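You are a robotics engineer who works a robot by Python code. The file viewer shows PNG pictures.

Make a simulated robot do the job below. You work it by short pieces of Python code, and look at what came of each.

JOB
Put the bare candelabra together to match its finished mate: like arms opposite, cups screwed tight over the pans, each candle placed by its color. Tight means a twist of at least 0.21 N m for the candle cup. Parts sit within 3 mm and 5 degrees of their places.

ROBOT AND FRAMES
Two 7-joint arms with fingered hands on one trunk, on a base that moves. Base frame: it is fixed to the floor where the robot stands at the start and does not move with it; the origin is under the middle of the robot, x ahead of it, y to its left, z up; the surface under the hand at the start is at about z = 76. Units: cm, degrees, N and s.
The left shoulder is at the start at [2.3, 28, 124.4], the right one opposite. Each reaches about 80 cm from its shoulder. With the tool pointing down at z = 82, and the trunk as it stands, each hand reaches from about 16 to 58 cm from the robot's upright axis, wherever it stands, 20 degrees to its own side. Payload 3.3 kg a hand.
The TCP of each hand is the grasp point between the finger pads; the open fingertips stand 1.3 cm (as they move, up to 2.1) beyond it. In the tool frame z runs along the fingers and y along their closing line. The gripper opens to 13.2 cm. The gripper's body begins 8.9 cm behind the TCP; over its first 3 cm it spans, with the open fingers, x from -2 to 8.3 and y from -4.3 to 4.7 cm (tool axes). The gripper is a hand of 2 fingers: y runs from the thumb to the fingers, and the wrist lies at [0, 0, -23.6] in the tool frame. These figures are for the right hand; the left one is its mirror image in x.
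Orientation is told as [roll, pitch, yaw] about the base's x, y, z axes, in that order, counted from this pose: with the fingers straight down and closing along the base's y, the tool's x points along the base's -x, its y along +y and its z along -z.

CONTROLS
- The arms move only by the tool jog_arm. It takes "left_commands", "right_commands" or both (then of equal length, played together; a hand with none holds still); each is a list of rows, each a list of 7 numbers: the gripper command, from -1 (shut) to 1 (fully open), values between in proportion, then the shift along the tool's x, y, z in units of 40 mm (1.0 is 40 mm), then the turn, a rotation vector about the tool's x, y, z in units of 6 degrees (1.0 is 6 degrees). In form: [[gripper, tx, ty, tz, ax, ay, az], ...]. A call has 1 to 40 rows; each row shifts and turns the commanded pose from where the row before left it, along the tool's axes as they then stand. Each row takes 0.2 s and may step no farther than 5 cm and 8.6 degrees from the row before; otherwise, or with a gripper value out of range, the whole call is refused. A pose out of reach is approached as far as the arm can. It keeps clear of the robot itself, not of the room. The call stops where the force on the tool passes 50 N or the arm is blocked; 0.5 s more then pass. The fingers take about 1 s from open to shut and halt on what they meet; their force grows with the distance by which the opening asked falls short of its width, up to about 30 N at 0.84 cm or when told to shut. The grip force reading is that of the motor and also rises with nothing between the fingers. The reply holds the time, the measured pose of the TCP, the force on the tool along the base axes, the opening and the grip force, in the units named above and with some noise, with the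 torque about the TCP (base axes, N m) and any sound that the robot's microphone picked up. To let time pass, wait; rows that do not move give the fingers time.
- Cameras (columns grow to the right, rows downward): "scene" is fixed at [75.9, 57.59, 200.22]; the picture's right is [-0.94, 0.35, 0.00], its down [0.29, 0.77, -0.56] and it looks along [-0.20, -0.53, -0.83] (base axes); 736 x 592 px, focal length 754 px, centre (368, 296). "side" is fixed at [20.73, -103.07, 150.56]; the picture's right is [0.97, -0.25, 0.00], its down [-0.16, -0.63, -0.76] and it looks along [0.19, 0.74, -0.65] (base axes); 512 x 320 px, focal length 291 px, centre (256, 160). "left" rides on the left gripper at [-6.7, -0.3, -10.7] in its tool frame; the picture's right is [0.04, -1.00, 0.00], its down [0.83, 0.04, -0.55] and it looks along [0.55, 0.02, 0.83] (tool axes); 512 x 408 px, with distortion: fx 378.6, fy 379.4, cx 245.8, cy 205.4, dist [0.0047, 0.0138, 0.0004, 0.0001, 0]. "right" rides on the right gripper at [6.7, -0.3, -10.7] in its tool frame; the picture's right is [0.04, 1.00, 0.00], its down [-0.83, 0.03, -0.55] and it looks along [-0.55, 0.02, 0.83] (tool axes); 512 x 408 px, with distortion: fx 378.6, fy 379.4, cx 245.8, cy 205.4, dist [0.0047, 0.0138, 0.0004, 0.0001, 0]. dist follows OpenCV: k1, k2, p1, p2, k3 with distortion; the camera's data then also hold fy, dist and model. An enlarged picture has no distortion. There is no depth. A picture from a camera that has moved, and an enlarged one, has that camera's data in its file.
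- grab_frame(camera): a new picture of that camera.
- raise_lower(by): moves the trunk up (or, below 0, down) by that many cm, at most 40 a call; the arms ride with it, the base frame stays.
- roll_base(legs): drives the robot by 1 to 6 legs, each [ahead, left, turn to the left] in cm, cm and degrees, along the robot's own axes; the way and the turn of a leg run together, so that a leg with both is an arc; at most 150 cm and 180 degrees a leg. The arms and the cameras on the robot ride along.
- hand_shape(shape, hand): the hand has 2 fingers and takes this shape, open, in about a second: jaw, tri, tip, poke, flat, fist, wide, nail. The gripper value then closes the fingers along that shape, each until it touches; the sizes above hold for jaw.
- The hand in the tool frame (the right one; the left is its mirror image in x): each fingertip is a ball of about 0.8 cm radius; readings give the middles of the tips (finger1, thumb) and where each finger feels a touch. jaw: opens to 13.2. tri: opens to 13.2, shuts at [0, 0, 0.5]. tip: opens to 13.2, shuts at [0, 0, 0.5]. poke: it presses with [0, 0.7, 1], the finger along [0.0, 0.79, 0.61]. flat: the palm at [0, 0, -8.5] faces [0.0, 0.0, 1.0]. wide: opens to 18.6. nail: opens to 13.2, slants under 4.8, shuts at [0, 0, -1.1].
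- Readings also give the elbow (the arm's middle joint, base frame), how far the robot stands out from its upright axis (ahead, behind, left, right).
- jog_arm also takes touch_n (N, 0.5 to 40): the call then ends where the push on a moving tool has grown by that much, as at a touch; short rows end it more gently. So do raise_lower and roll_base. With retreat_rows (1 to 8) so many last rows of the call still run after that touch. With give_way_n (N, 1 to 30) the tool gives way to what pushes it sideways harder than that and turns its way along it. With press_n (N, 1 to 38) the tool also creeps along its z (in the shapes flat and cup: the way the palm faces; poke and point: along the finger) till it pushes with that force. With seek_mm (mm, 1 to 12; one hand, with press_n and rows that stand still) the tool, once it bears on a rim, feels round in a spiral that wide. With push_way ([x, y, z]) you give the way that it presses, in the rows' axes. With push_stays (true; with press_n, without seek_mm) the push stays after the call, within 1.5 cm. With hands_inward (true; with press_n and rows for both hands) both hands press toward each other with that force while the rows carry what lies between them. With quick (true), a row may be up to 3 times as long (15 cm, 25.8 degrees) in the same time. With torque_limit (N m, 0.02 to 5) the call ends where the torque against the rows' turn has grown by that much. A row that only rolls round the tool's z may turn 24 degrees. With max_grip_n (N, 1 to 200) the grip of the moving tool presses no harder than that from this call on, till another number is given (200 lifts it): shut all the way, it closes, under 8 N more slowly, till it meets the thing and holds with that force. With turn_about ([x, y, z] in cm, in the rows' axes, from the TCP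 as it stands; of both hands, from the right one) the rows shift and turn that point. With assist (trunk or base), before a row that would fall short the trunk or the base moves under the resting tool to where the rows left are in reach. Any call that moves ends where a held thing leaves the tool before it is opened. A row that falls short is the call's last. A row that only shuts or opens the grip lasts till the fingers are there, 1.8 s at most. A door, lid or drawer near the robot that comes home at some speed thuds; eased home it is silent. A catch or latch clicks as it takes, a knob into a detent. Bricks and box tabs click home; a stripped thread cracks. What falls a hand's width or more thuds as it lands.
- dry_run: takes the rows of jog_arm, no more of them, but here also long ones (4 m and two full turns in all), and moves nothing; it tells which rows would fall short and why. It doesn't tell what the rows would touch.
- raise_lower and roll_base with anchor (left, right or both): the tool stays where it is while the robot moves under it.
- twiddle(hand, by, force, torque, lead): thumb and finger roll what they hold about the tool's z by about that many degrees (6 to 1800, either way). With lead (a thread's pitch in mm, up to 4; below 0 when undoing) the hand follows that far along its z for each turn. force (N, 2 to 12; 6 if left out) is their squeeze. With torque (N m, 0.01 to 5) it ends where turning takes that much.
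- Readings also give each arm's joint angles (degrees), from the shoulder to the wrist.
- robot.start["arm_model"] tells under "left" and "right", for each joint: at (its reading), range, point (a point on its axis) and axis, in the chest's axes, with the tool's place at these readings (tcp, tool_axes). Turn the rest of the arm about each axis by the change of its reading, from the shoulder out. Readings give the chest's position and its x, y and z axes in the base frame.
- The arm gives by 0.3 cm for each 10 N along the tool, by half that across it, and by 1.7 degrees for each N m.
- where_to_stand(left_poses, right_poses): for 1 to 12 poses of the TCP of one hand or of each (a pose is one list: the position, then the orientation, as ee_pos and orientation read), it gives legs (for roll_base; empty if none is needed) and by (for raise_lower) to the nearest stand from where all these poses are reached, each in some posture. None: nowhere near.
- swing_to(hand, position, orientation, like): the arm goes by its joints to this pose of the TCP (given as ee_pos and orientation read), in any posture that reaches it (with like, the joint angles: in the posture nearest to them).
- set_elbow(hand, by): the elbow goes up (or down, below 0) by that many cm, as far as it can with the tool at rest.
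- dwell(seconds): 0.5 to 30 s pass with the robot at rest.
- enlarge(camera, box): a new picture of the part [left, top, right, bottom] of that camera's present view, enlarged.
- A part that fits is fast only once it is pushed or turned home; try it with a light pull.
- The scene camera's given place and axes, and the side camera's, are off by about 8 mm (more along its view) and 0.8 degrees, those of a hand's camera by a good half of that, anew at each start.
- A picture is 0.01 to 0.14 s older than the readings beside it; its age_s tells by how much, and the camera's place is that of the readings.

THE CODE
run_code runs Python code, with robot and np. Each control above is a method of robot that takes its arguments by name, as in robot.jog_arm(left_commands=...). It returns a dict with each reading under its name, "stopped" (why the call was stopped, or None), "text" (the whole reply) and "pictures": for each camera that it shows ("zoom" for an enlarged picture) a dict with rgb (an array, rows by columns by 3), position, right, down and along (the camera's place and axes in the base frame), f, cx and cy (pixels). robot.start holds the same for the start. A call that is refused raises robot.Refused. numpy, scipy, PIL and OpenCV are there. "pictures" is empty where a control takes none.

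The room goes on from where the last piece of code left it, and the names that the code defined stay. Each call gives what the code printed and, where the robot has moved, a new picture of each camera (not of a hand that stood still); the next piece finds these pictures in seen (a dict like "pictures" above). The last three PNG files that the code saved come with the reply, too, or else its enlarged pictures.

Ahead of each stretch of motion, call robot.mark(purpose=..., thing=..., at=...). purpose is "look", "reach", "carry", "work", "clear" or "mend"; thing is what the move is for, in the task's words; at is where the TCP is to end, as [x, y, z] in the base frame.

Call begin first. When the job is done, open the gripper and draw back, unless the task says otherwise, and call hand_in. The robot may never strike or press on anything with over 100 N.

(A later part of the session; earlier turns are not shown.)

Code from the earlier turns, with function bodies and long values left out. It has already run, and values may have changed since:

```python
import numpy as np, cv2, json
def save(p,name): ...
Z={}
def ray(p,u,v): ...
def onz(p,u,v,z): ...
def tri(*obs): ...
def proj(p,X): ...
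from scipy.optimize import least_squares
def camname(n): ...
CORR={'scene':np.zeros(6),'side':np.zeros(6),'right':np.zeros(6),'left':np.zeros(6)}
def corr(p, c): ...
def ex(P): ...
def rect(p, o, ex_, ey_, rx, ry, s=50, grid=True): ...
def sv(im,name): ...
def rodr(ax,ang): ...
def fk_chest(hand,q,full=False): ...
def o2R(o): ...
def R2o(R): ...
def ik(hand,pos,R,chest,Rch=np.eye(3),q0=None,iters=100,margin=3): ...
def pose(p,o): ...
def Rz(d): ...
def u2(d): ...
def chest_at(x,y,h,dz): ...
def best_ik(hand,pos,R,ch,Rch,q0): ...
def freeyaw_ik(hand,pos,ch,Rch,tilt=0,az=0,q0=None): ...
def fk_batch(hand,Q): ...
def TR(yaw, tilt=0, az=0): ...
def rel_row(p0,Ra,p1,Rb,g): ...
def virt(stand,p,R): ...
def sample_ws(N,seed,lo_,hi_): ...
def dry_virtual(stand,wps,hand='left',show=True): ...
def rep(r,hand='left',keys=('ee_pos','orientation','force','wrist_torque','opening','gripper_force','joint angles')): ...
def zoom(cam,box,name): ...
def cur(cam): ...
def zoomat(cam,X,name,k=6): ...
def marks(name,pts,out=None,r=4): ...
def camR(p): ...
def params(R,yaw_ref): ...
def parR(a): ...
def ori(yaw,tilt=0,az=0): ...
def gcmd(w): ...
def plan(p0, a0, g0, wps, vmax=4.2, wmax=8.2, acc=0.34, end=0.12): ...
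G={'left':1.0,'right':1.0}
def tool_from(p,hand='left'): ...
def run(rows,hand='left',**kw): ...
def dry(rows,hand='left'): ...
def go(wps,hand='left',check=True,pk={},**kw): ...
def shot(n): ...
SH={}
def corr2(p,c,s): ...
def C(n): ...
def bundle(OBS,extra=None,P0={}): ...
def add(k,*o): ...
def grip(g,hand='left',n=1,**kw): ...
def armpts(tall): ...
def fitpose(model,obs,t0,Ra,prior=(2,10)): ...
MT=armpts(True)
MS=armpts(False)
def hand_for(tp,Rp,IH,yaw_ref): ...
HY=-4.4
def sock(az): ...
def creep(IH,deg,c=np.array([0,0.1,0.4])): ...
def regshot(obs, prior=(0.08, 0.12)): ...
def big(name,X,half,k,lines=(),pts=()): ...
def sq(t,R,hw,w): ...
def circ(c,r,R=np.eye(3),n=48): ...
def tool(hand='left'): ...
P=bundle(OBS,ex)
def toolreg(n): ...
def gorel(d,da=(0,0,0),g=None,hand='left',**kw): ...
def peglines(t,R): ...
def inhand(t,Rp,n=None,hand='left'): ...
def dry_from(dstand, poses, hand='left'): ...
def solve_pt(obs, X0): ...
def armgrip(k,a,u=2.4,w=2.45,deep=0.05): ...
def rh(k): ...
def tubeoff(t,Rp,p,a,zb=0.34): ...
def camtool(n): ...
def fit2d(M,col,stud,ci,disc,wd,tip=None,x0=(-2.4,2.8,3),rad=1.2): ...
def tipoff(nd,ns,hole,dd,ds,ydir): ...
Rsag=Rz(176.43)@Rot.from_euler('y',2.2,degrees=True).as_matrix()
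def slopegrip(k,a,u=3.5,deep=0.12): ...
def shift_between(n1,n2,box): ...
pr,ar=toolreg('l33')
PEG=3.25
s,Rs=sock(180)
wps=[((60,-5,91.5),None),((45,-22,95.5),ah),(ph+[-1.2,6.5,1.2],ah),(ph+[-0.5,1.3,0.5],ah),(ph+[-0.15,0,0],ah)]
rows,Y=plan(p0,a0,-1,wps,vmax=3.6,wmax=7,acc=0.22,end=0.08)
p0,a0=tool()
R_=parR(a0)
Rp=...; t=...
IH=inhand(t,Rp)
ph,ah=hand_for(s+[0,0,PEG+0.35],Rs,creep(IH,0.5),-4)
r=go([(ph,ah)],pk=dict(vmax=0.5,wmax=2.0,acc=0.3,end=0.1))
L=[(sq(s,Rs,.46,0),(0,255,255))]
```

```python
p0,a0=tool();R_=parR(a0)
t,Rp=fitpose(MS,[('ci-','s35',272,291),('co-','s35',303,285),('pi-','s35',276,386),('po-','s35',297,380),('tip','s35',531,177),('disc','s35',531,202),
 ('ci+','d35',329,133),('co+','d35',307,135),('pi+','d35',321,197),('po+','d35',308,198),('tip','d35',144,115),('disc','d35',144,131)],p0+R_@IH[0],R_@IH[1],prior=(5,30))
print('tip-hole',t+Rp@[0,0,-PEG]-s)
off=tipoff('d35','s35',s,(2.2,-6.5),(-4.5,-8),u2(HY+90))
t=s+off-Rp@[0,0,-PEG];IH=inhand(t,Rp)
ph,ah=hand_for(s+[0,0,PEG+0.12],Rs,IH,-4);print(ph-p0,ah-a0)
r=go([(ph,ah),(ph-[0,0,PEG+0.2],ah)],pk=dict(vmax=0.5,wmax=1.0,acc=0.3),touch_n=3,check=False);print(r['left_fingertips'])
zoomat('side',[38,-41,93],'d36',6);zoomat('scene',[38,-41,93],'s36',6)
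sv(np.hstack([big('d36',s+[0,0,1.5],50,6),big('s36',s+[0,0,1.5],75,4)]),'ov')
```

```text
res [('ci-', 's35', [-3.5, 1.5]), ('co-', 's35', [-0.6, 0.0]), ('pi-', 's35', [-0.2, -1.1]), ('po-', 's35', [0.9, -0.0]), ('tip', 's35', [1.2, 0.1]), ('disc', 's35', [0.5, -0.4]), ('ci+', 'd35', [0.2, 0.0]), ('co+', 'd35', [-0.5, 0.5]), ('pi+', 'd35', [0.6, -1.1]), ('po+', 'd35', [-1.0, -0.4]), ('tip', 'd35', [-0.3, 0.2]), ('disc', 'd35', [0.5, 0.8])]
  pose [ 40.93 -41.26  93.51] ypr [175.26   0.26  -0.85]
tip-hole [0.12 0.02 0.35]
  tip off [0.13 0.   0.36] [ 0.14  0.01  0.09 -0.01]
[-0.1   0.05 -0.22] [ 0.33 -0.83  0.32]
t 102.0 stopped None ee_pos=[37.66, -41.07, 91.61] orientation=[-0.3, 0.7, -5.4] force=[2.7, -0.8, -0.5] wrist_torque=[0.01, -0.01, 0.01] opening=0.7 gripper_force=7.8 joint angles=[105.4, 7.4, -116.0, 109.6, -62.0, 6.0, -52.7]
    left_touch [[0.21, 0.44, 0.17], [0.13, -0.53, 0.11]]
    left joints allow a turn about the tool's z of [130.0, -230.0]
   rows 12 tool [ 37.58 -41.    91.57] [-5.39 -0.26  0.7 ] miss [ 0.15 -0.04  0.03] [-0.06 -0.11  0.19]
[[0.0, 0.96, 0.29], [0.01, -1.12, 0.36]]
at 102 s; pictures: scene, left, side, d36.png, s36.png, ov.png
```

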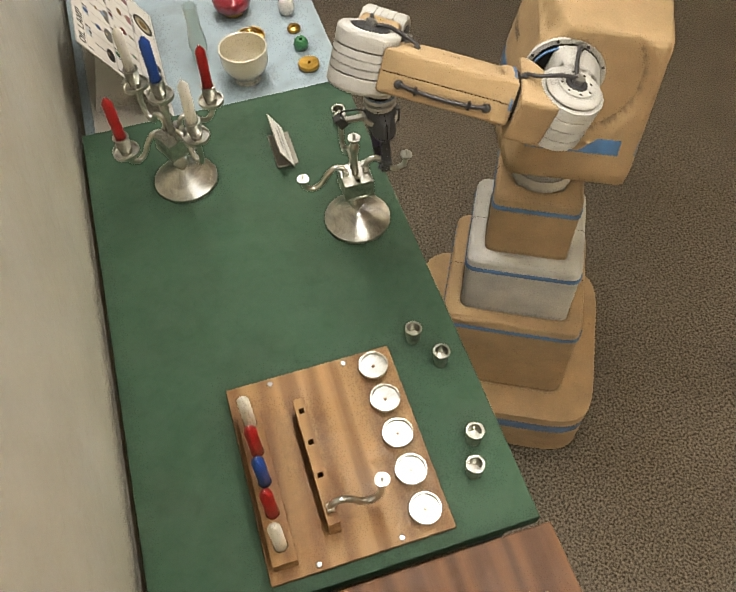

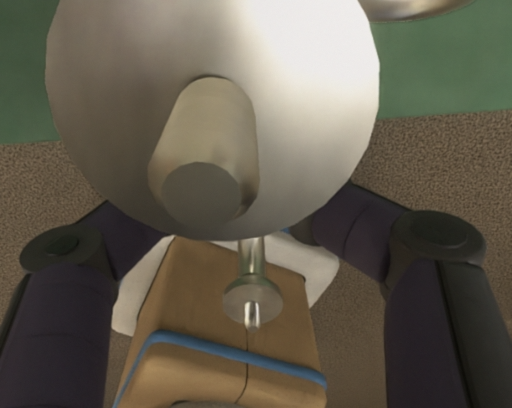

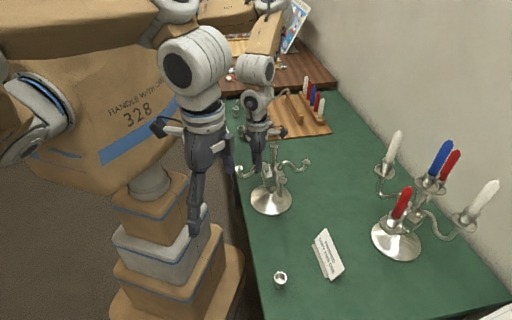

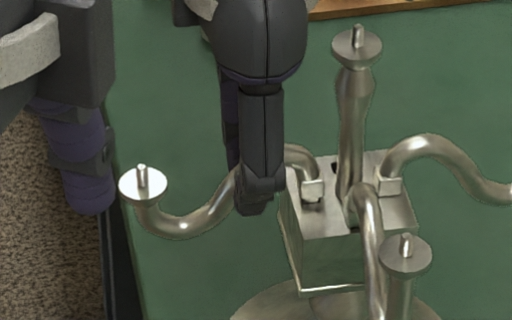

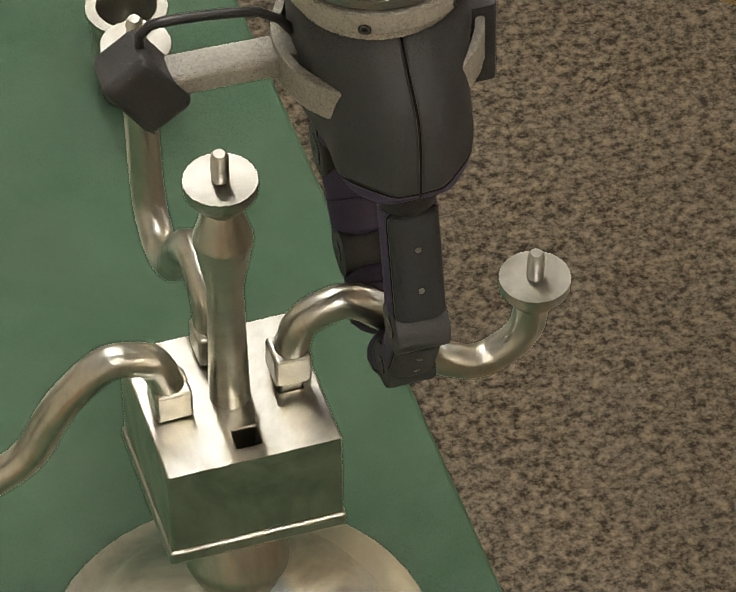

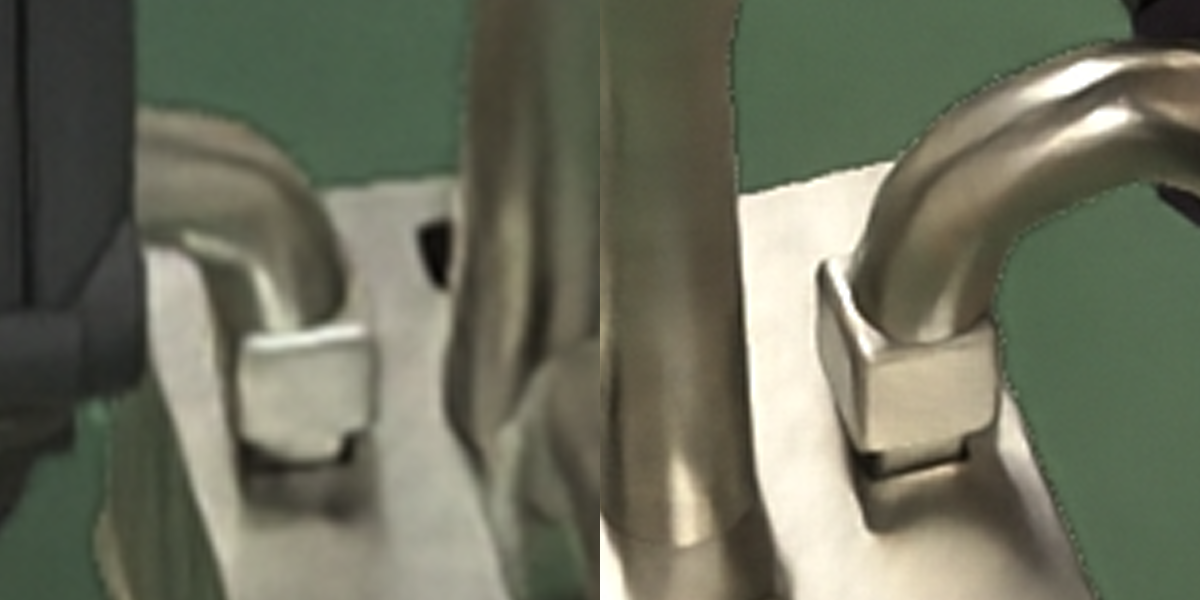

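```python
hp=s+1.25*Rs[:,0]
robot.mark(purpose='work',thing='press the second short arm home',at=[float(hp[0]),float(hp[1]),94.1])
r=grip(gcmd(2.0),max_grip_n=12)
p0,a0=tool()
r=go([(p0+[0.5,0,2.4],None),(np.r_[hp[:2]-0.3*Rs[:2,0]*-1,95.7],ori(HY),gcmd(0.6)),(np.r_[hp[:2],95.5],None,-1)],pk=dict(vmax=1.3))
p0,a0=tool()
r=go([(np.r_[hp[:2],94.9],None),(np.r_[hp[:2],93.7],None)],pk=dict(vmax=0.45),touch_n=10,check=False)
zoomat('side',[38,-41,93],'d37',6);zoomat('scene',[38,-41,93],'s37',6)
sv(np.hstack([big('d37',s+[0,0,1.5],50,6),big('s37',s+[0,0,1.5],75,4)]),'ov')
```

```text
t 103.0 stopped None ee_pos=[37.33, -41.14, 91.52] orientation=[-0.3, 0.7, -5.4] force=[-0.2, -0.5, -0.4] wrist_torque=[0.02, -0.01, -0.01] opening=2.19 gripper_force=0.0 joint angles=[105.3, 7.3, -116.0, 109.5, -62.0, 6.0, -52.7]
    left_mean force [1.42, -0.29, -0.45]
    right_mean force [-0.14, -0.21, 0.02]
    left joints allow a turn about the tool's z of [130.0, -230.0]
t 105.0 stopped None ee_pos=[39.75, -41.09, 95.6] orientation=[-0.1, 0.1, -4.3] force=[-0.1, 0.2, -0.3] wrist_torque=[0.0, 0.01, 0.02] opening=0.0 gripper_force=6.1 joint angles=[110.8, 9.8, -113.6, 108.6, -64.9, 12.3, -54.7]
    left joints allow a turn about the tool's z of [120.0, -230.0]
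   rows 8 tool [ 39.66 -41.06  95.58] [-4.28 -0.05  0.08] miss [0.07 0.07 0.08] [ 0.12 -0.05  0.08]
t 107.1 stopped None ee_pos=[39.65, -41.23, 93.96] orientation=[-0.1, 0.1, -4.3] force=[0.1, 1.5, 8.2] wrist_torque=[0.0, 0.05, 0.02] opening=0.0 gripper_force=10.0 joint angles=[108.5, 9.2, -114.8, 107.4, -64.0, 10.2, -55.3]
    left_touch [None, [0.22, -0.26, 0.92]]
    left joints allow a turn about the tool's z of [120.0, -230.0]
   rows 8 tool [ 39.58 -41.18  93.98] [-4.33 -0.08  0.08] miss [-0.01 -0.04  0.28] [-0.04 -0.02 -0.01]
at 107 s; pictures: scene, left, side, d37.png, s37.png, ov.png
```

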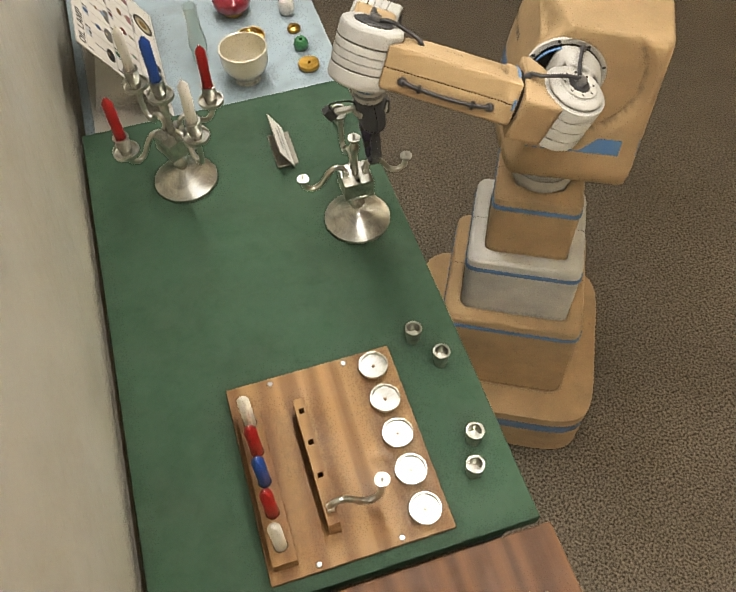

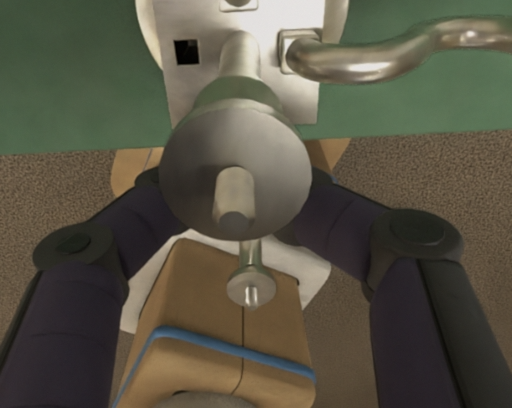

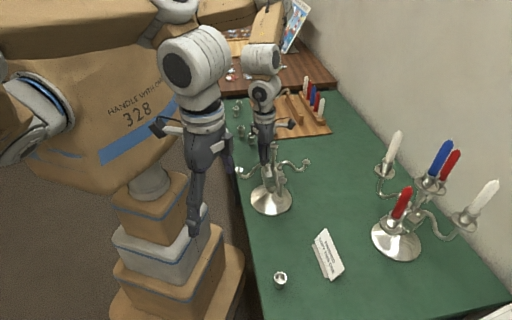

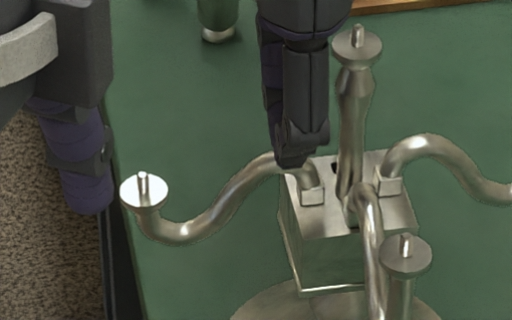

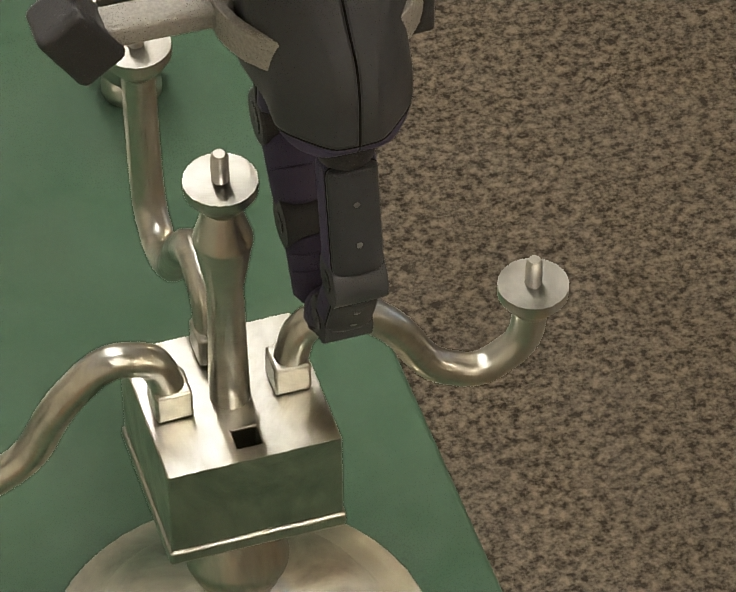

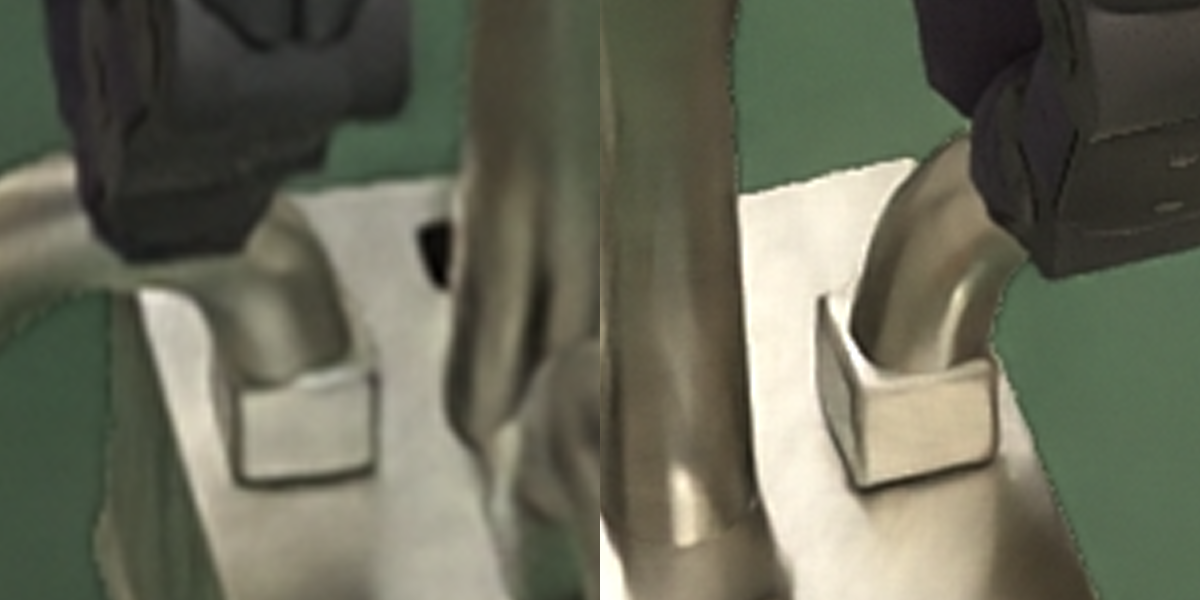

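```python
print('arm -x disc',tri((C('s37'),533,283),(C('d37'),143.5,189.5)),'tip',tri((C('s37'),535,259),(C('d37'),143,174)))
a4=ori(176.43,14,-3.57);g4=slopegrip(4,a4,u=3.95,deep=0.03);print(g4)
robot.mark(purpose='reach',thing='second tall arm',at=g4.tolist())
p0,a0=tool()
wps=[(p0+[-0.3,0.3,3.0],None,gcmd(1.0)),((41.5,-33,100.5),ori(15),gcmd(2.6)),((55,-10,96),ori(110,5,0)),((63,13,91.5),np.r_[172,a4[1:]*0.95]),(g4+[-0.7,0,4.5],a4),(g4+[0,0,0.3],a4,gcmd(2.4))]
r=go(wps)
if r:
    Z['l38']=cur('left');zoomat('side',[65,18,85],'d38',6);zoomat('scene',[65,18,85],'s38',6)
```

```text
arm -x disc (array([ 32.29, -40.61,  91.78]), [0.01, 0.01]) tip (array([ 32.27, -40.63,  92.85]), [0.02, 0.02])
[65.47 18.05 82.96]
29 rows NOT RUN: left hand would fall short: row 20, 21, 22 (row 20: joint 3, 5 at its end (1 is at the shoulder); short by 0.4 cm and 1.0 degrees; another posture of the arm reaches the last pose; with assist the robot looks for a place from which the rows are in reach)
at 107 s; pictures: scene, side
```

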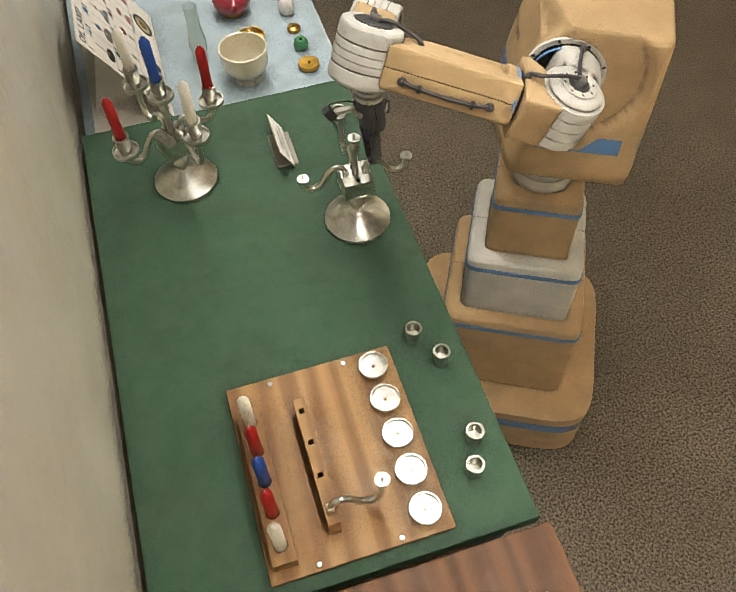

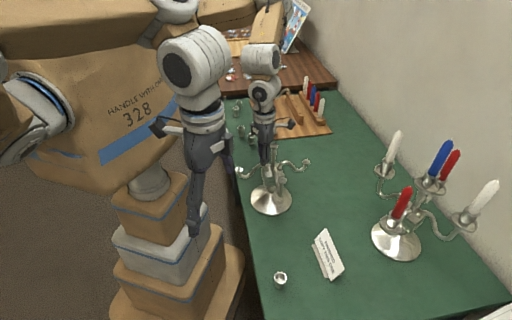

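```python
wps=[(p0+[-0.3,0.3,3.0],None,gcmd(1.0)),((41.5,-33,100),ori(15),gcmd(2.6)),((56,-11,93),ori(110,7,0)),((64.3,10,89.5),np.r_[170,a4[1:]*0.95]),(g4+[-0.6,0,4.8],a4),(g4+[0,0,0.3],a4,gcmd(2.4))]
rows,Y=plan(*tool(),G['left'],wps);print(Y[-10:])
r=go(wps)
if r:
    Z['l38']=cur('left');zoomat('side',[65,18,85],'d38',6);zoomat('scene',[65,18,85],'s38',6)
```

```text
[[ 60.35  -2.65  91.53 140.01  -0.32  -9.99  -0.61]
 [ 61.48  -0.14  91.16 148.02  -0.46 -10.85  -0.61]
 [ 62.59   2.72  90.73 156.02  -0.61 -11.73  -0.61]
 [ 63.62   6.25  90.17 164.01  -0.75 -12.62  -0.61]
 [ 64.33  10.25  89.46 170.3   -0.83 -13.31  -0.61]
 [ 64.57  14.28  88.93 173.83  -0.86 -13.69  -0.61]
 [ 64.76  17.59  88.22 176.14  -0.87 -13.94  -0.61]
 [ 65.15  18.05  85.9  176.43  -0.87 -13.97  -0.62]
 [ 65.36  18.05  84.17 176.43  -0.87 -13.97  -0.63]
 [ 65.47  18.05  83.26 176.43  -0.87 -13.97  -0.64]]
t 113.4 stopped None ee_pos=[65.48, 18.27, 83.08] orientation=[-0.1, 13.7, 176.2] force=[0.5, -0.2, 0.3] wrist_torque=[-0.02, -0.01, 0.01] opening=2.37 gripper_force=0.1 joint angles=[90.1, 84.6, -134.6, 54.8, -35.7, 21.4, 13.3]
    left joints allow a turn about the tool's z of [180.0, -160.0]
   rows 29 tool [65.42 18.2  83.08] [176.2   -0.85 -13.65] miss [-0.05  0.15 -0.18] [-0.23  0.03  0.32]
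at 113 s; pictures: scene, left, side, d38.png, s38.png
```

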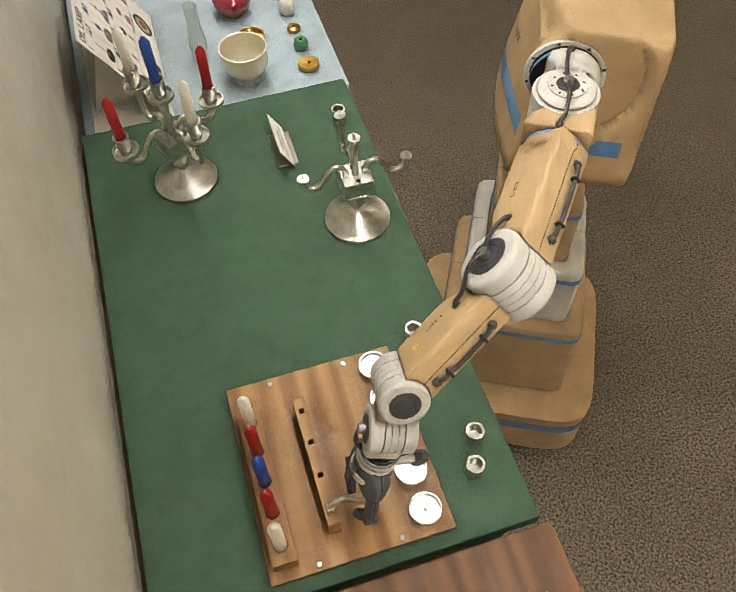

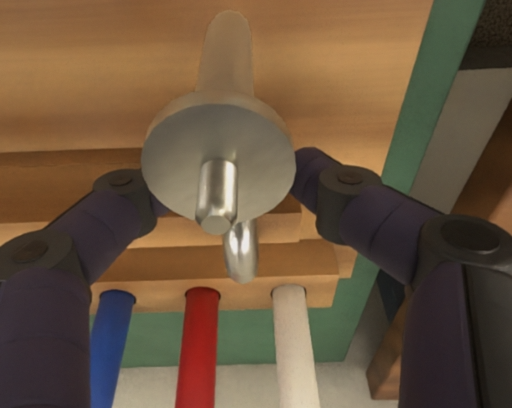

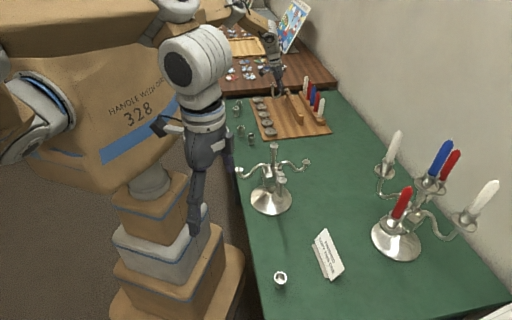

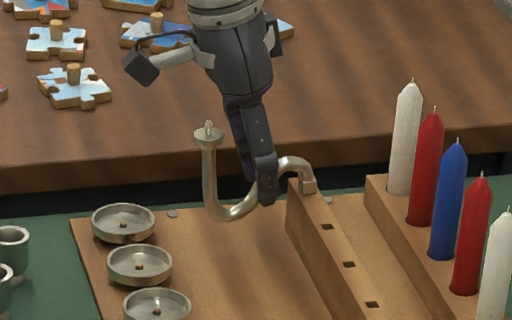

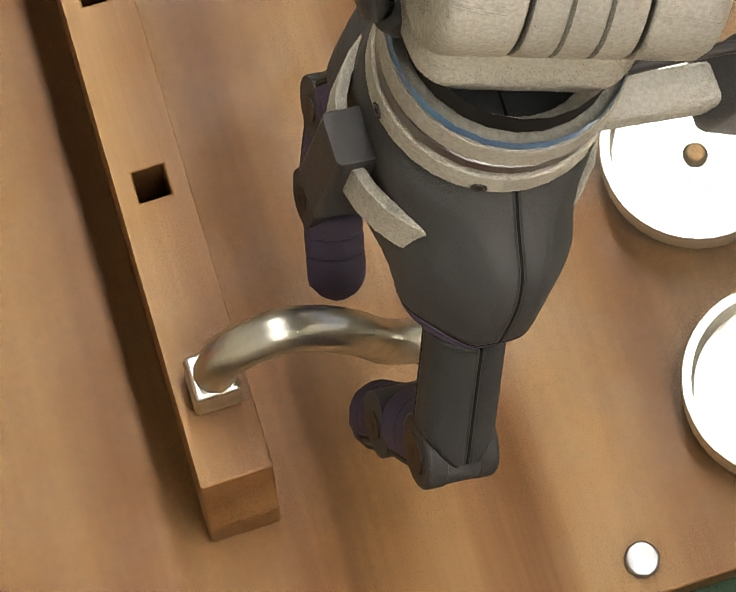

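```python
zoom('left',[120,85,320,245],'l38_s');zoom('left',[250,185,336,253],'l38_r')
sv(np.hstack([Z['l38_s']['rgb'],Z['l38_r']['rgb']]).astype(np.uint8),'cmp')
```

```text
at 113 s; pictures: l38_s.png, l38_r.png, cmp.png
```

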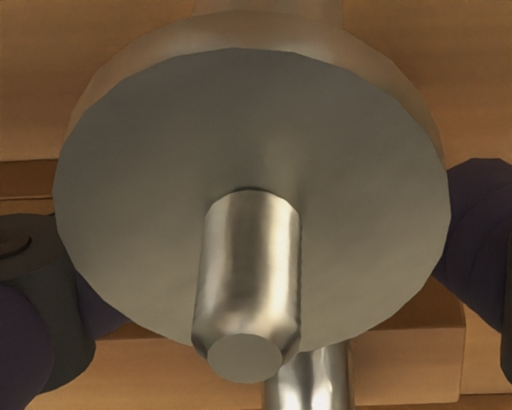

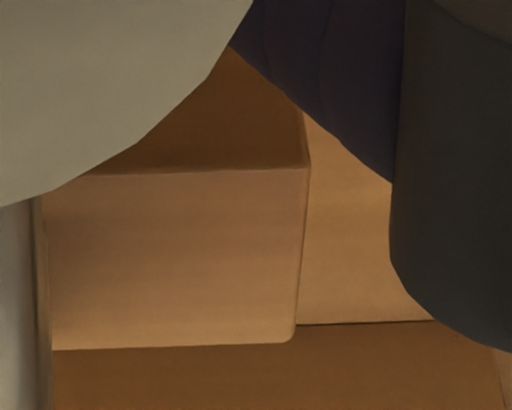

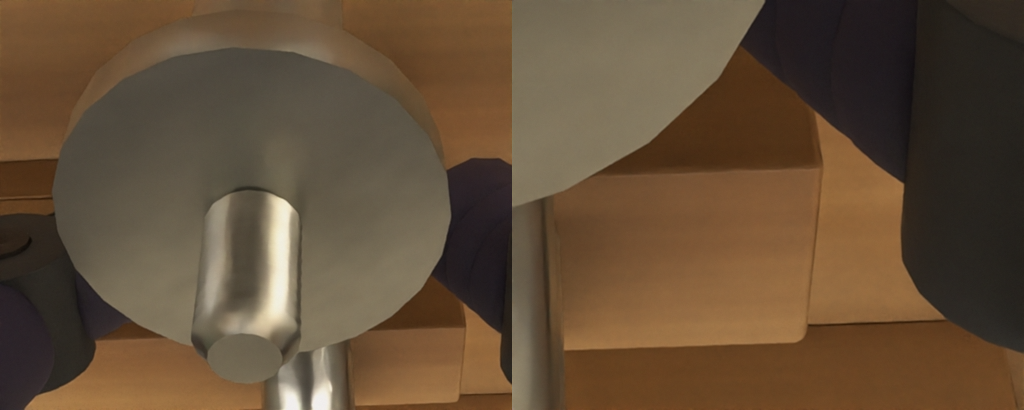

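```python
def ext(p,c,r,R=np.eye(3)):
    q=proj(p,np.array(circ(c,r,R,180)));return np.array([q[:,0].min(),q[:,0].max(),q[:,1].min(),q[:,1].max()])
def regshot(obs,circs=(),prior=(.1,.12)):
    n0=obs[0][1] if obs else circs[0][3];cam=camname(n0)
    def f(s):
        r=[(proj(corr2(Z[n],CORR[cam],s),X)-[u,v])/sg for X,n,u,v,sg in obs]
        r+=[np.nan_to_num(ext(corr2(Z[n],CORR[cam],s),c,rad,R)-np.array(e,float))/sg for c,rad,R,n,e,sg in circs]
        return np.concatenate(r+[s[:3]/prior[0],s[3:]/prior[1]])
    s=least_squares(f,np.zeros(6));SH[shot(n0)]=s.x;print('  shot',shot(n0),s.x,'res',np.round(s.fun[:-6],1))
e1=onz(C('s38'),201,488,81.79);e2=onz(C('s38'),272,466,81.79);print(e1,e2)
regshot([(P['a4tip'],'l38_s',245,357,6),(e1,'l38_r',295,342,5),(e2,'l38_r',309,165,5)],[(P['a4disc'],1.19,Rsag,'l38_s',[53,451,48,np.nan],4)])
pr,ar=toolreg('l38');print(pr,ar)
t4,R4=fitpose(MT,[('ci-','s38',194,400),('ci+','s38',186,360),('co-','s38',237,388),('tip','s_arm34',522,246),('disc','s_arm34',521,263),('tip','d38',209,122),('disc','d38',208.5,133),('tip','l38_s',245,357),('disc','l38_s',253,218,10)],rh(4),Rsag,prior=(.05,1))
tubeoff(t4,R4,pr,ar,zb=0.45);tubeoff(t4,R4,g4,ar,zb=0.45);print(g4-pr)
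```

```text
[70.62 20.18 81.79] [68.68 20.32 81.79]
  shot l38 [ 0.02  0.1   0.02  0.04 -0.13 -0.01] res [-1.7 -1.8 -0.4  0.2  0.8  1.5  0.6  0.6  0.2  0. ]
[65.38 18.22 83.1 ] [176.17  -0.85 -13.76]
  res [('ci-', 's38', [1.7, 0.1]), ('ci+', 's38', [-1.9, -0.3]), ('co-', 's38', [0.4, -0.4]), ('tip', 's_arm34', [-0.4, 1.1]), ('disc', 's_arm34', [-0.5, -0.1]), ('tip', 'd38', [-0.5, -0.1]), ('disc', 'd38', [-0.2, 1.1]), ('tip', 'l38_s', [-1.9, -1.0]), ('disc', 'l38_s', [0.9, 6.4])]
  pose [69.48 17.82 81.83] ypr [176.27   2.07  -0.77]
  ball line in part [ 3.98 -0.11  0.97] nearest [3.95 0.94] tube minus balls (tool axes) [0.02 0.11 0.04]
  ball line in part [3.88 0.06 0.83] nearest [3.97 0.9 ] tube minus balls (tool axes) [-0.08 -0.06 -0.09]
[ 0.1  -0.18 -0.14]
at 113 s; pictures: none, as the robot has not moved
```

```python
r=gorel([0.07,-0.13,-0.09],g=gcmd(2.0),check=False)
r=grip(-1,max_grip_n=12);print(r['left_fingertips'])
def toff(r):
    t=np.array(r['left_touch'],float);f=np.array(r['left_fingertips']);print('  touch offset x,z',(t-f).mean(0)[[0,2]])
toff(r)
```

```text
t 114.7 stopped None ee_pos=[65.36, 17.93, 82.91] orientation=[-0.2, 13.8, 176.1] force=[-0.5, -0.1, -0.5] wrist_torque=[0.03, 0.03, 0.02] opening=1.92 gripper_force=0.0 joint angles=[90.3, 84.8, -134.3, 55.7, -36.0, 20.7, 13.4]
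    left joints allow a turn about the tool's z of [180.0, -160.0]
   rows 1 tool [65.35 17.94 82.89] [176.17  -0.78 -13.76] miss [-0.14 -0.12 -0.1 ] [-0.04  0.07 -0.11]
t 115.9 stopped None ee_pos=[65.4, 17.95, 82.87] orientation=[-0.2, 13.8, 176.1] force=[-0.5, 0.0, -0.7] wrist_torque=[-0.01, 0.01, -0.03] opening=0.81 gripper_force=12.4 joint angles=[90.2, 84.7, -134.3, 55.6, -35.9, 20.7, 13.4]
    left_mean force [0.1, 0.54, 0.07]
    left_touch [[0.06, 0.61, 0.52], [-0.08, -0.52, 0.47]]
    right_mean force [-0.04, -0.05, -0.03]
    left joints allow a turn about the tool's z of [180.0, -160.0]
[[0.0, 1.11, 0.53], [-0.04, -1.21, 0.33]]
  touch offset x,z [0.01 0.06]
at 116 s; pictures: scene, left, side
```

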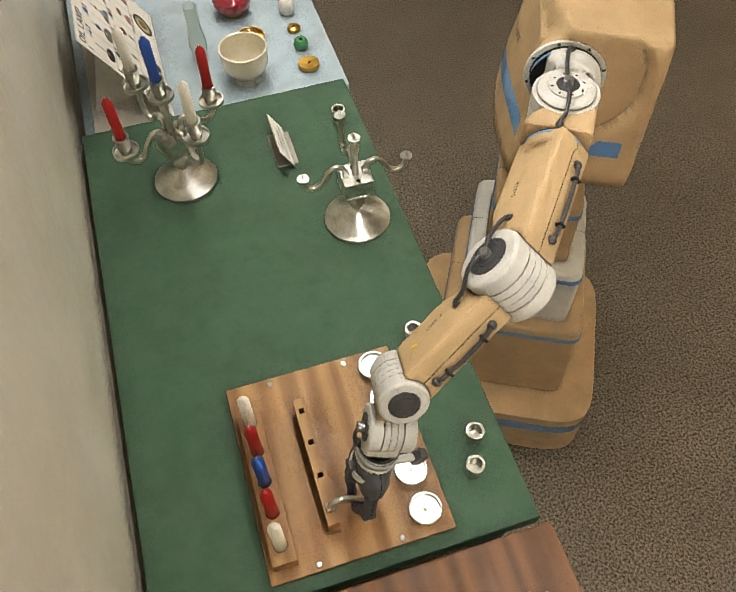

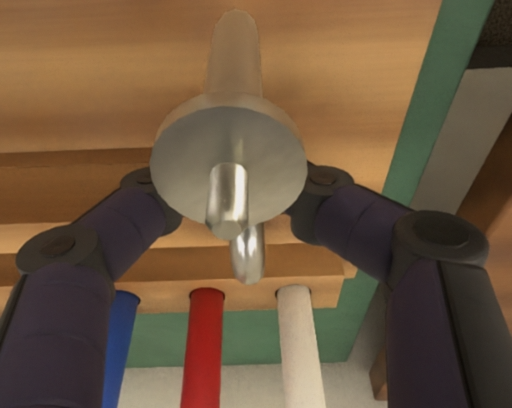

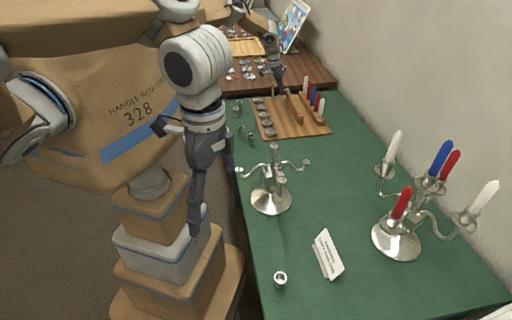

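```python
r=run([[gcmd(1.6),0,0,0,0,0,0],[gcmd(1.6),0.13/4,0,0.13/4,0,0,0],[gcmd(1.6),0,0,0,0,0,0],[-1,0,0,0,0,0,0]],max_grip_n=12);print(r['left_fingertips']);toff(r)
Z['l39']=cur('left')
```

```text
t 118.2 stopped None ee_pos=[65.55, 17.94, 82.92] orientation=[-0.2, 13.8, 176.1] force=[1.6, -0.9, -0.2] wrist_torque=[-0.01, 0.01, 0.04] opening=0.9 gripper_force=11.8 joint angles=[89.9, 84.3, -134.3, 55.2, -35.5, 21.0, 13.7]
    left_mean force [-0.12, 0.05, 0.23]
    left_touch [[-0.06, 0.66, 0.44], [-0.08, -0.59, 0.41]]
    right_mean force [-0.07, 0.45, 0.02]
    left joints allow a turn about the tool's z of [190.0, -160.0]
[[0.0, 1.11, 0.53], [-0.04, -1.21, 0.33]]
  touch offset x,z [-0.05 -0.01]
at 118 s; pictures: scene, side
```

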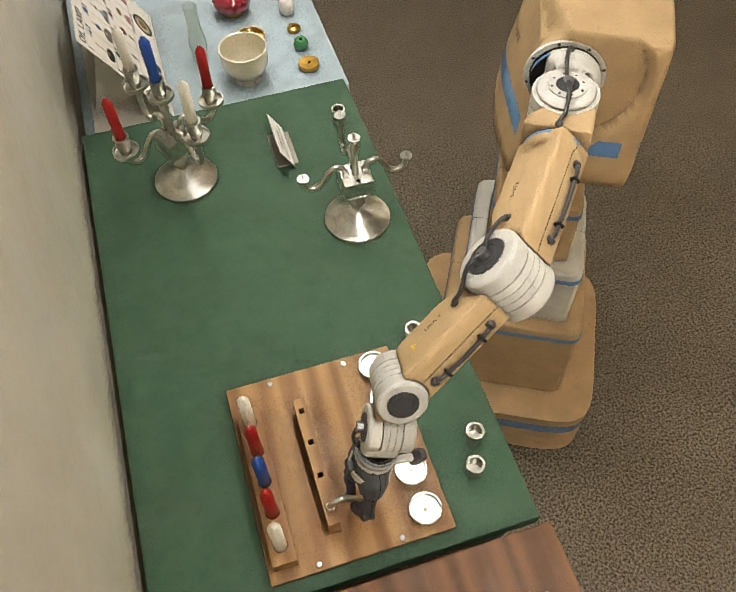

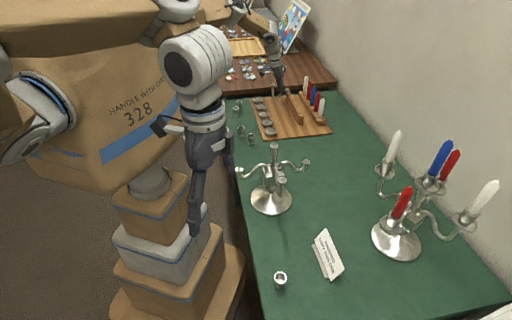

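```python
robot.mark(purpose='carry',thing='second tall arm',at=[43.3,-35.5,91.2])
r=gorel([0,0,4.5],pk=dict(vmax=1.1,acc=0.25,end=0.1));print(r['left_fingertips']);toff(r)
Z['l40']=cur('left');zoom('left',[120,65,320,225],'l40_s')
print(shift_between('l39','l40',(205,160,255,240)),shift_between('l39','l40',(232,245,266,285)))
zoomat('side',[65,18,87],'d40',6);zoomat('scene',[65,18,87],'s40',6)
```

```text
t 120.5 stopped None ee_pos=[65.51, 17.83, 87.39] orientation=[-0.2, 13.8, 176.1] force=[2.3, 0.2, -2.1] wrist_torque=[0.01, -0.02, 0.03] opening=0.89 gripper_force=12.1 joint angles=[102.0, 89.7, -126.4, 57.0, -54.1, 13.3, 1.6]
    left_touch [[-0.09, 0.62, 0.32], [-0.08, -0.58, 0.4]]
    left joints allow a turn about the tool's z of [170.0, -170.0]
   rows 9 tool [65.47 17.86 87.39] [176.17  -0.78 -13.76] miss [-0.09 -0.   -0.08] [ 0.    0.06 -0.02]
[[0.0, 1.11, 0.53], [-0.04, -1.21, 0.33]]
  touch offset x,z [-0.07 -0.07]
(array([-1., -8.]), 0.25) (array([-0.5 ,  2.33]), 0.84)
at 120 s; pictures: scene, left, side, l40_s.png, d40.png, s40.png
```

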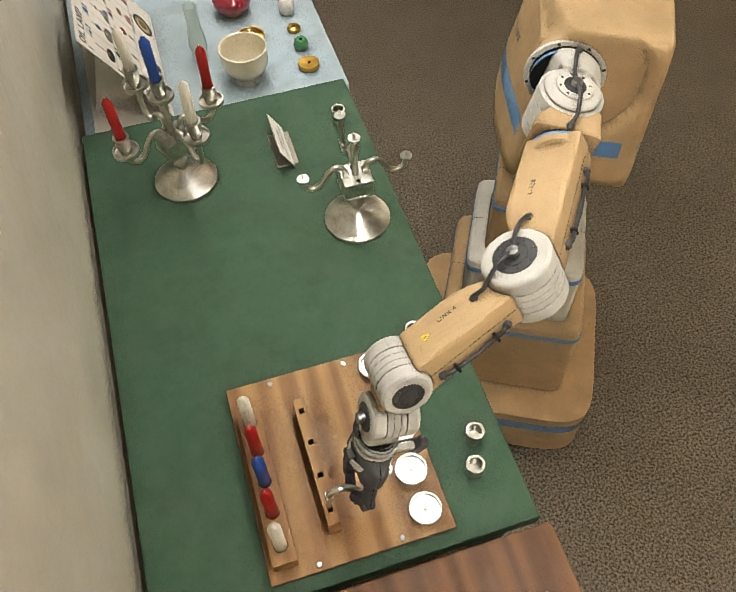

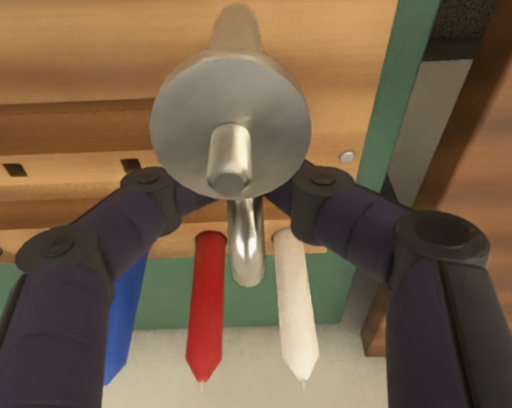

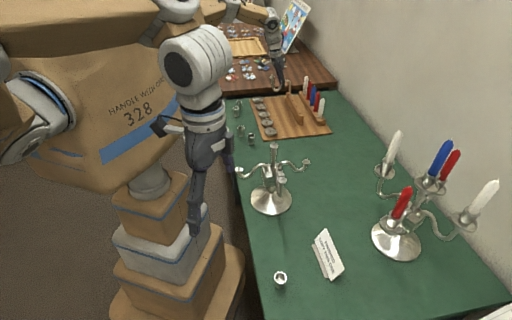

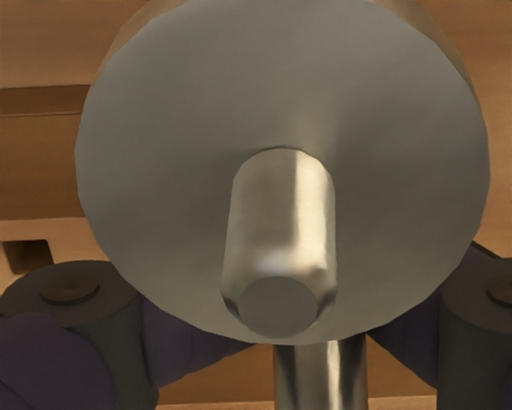

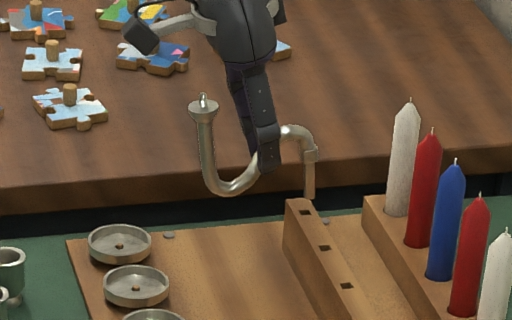

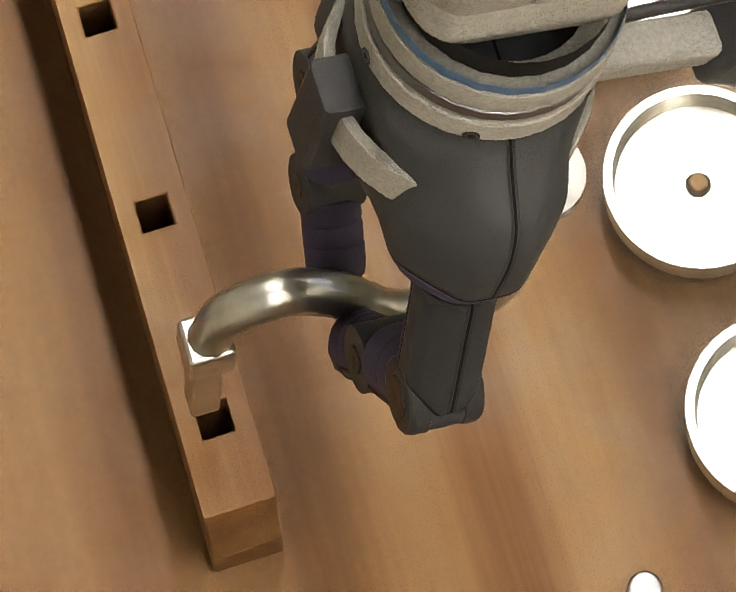

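```python
regshot([(rh(3),'l40',131,165,0.8),(rh(2),'l40',14.5,170,0.8)])
pr,ar=toolreg('l40');print(pr,ar)
t,Rp=fitpose(MT,[('ci+','s40',180,324),('ci-','s40',190,364),('co-','s40',232,352),('pi-','s40',193,416),('po-','s40',219,410),('tip','d40',203,95),('disc','d40',203,106),('pi+','d40',315,198,2),('po+','d40',304,199,2),('tip','l40_s',278,306),('disc','l40_s',284,186,10)],rh(4)+[0,0,4.5],Rsag,prior=(2,10))
tubeoff(t,Rp,pr,ar,zb=0.43);IH=inhand(t,Rp,'l40');print(IH)
s,Rs=sock(90)
ph,ah=hand_for(s+[0,0,PEG+0.9],Rs,creep(IH,5.0),86);print(ph,ah)
p0,a0=tool()
wps=[((63.5,8,90.5),a0+[-12,0,0]),((54,-13,94),(a0+ah)/2),(ph+[1.5,7.5,1.0],ah+[6,0,0]),(ph+[0.1,1.8,0.4],ah),(ph+[0,0.25,0],ah)]
rows,Y=plan(p0,a0,-1,wps,vmax=3.8,wmax=7.5,acc=0.25,end=0.08);print(len(rows),dry(rows))
```

```text
shot l40 [ 0.07  0.01  0.08 -0.01 -0.02  0.  ] res [ 0.3  0.7 -0.2 -0.2]
[65.5  17.9  87.47] [176.22  -0.82 -13.76]
  res [('ci+', 's40', [-1.8, -1.2]), ('ci-', 's40', [0.3, 0.3]), ('co-', 's40', [1.4, 0.3]), ('pi-', 's40', [-0.9, 1.1]), ('po-', 's40', [0.9, -0.7]), ('tip', 'd40', [0.1, -1.2]), ('disc', 'd40', [0.6, 0.6]), ('pi+', 'd40', [-0.7, 0.2]), ('po+', 'd40', [1.3, 0.7]), ('tip', 'l40_s', [0.5, -1.4]), ('disc', 'l40_s', [-0.4, 2.6])]
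  pose [69.41 17.68 86.45] ypr [176.46   5.    -0.11]
  ball line in part [3.75 0.05 0.93] nearest [3.89 1.03] tube minus balls (tool axes) [-0.13 -0.05 -0.11]
(array([ 3.56, -0.03,  1.93]), array([[-0.99,  0.  ,  0.15],
       [ 0.  ,  1.  ,  0.  ],
       [-0.15,  0.  , -0.99]]))
[ 43.24 -35.63  95.42] [85.37 -3.77  0.37]
21 every row is in reach
at 120 s; pictures: scene, side
```

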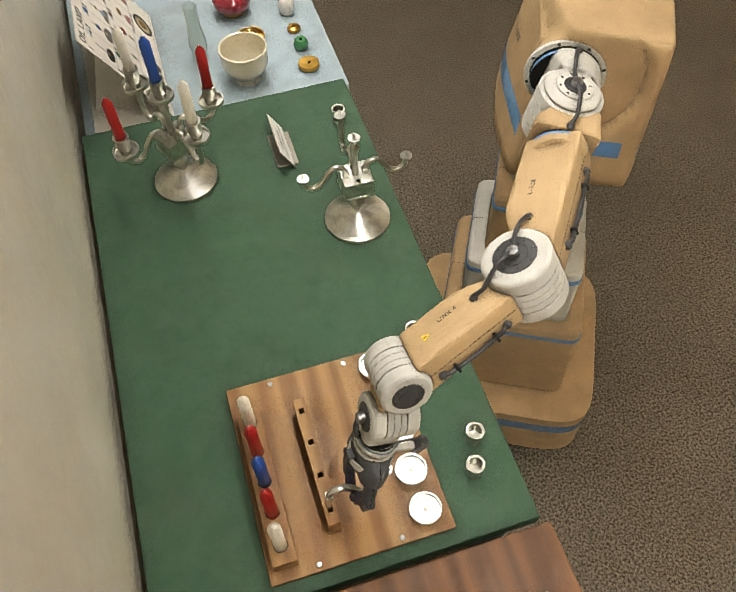

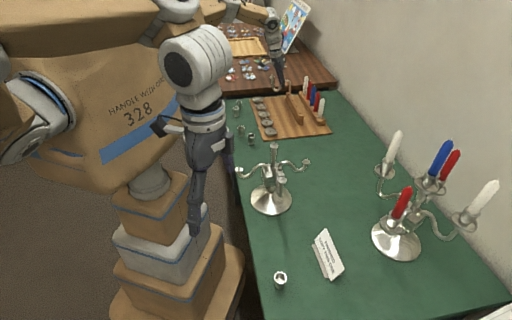

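```python
r=go(wps,pk=dict(vmax=3.8,wmax=7.5,acc=0.25,end=0.08));print(r['left_fingertips']);toff(r)
Z['l41']=cur('left')
zoomat('side',[43,-36,94],'d41',6);zoomat('scene',[43,-36,94],'s41',6)
```

```text
t 125.8 stopped None ee_pos=[43.55, -35.39, 95.3] orientation=[0.0, 4.0, 85.8] force=[-0.3, 0.1, -2.3] wrist_torque=[0.01, 0.02, 0.03] opening=0.9 gripper_force=12.1 joint angles=[108.9, 27.7, -112.1, 118.3, -67.1, 5.8, 27.3]
    left_touch [[-0.11, 0.58, 0.46], [-0.05, -0.6, 0.41]]
    left joints allow a turn about the tool's z of [200.0, -140.0]
   rows 21 tool [ 43.54 -35.39  95.34] [85.76 -3.97  0.33] miss [ 0.3  -0.   -0.08] [ 0.39 -0.19 -0.04]
[[-0.02, 1.05, 0.49], [0.0, -1.06, 0.44]]
  touch offset x,z [-0.07 -0.03]
at 126 s; pictures: scene, left, side, d41.png, s41.png
```

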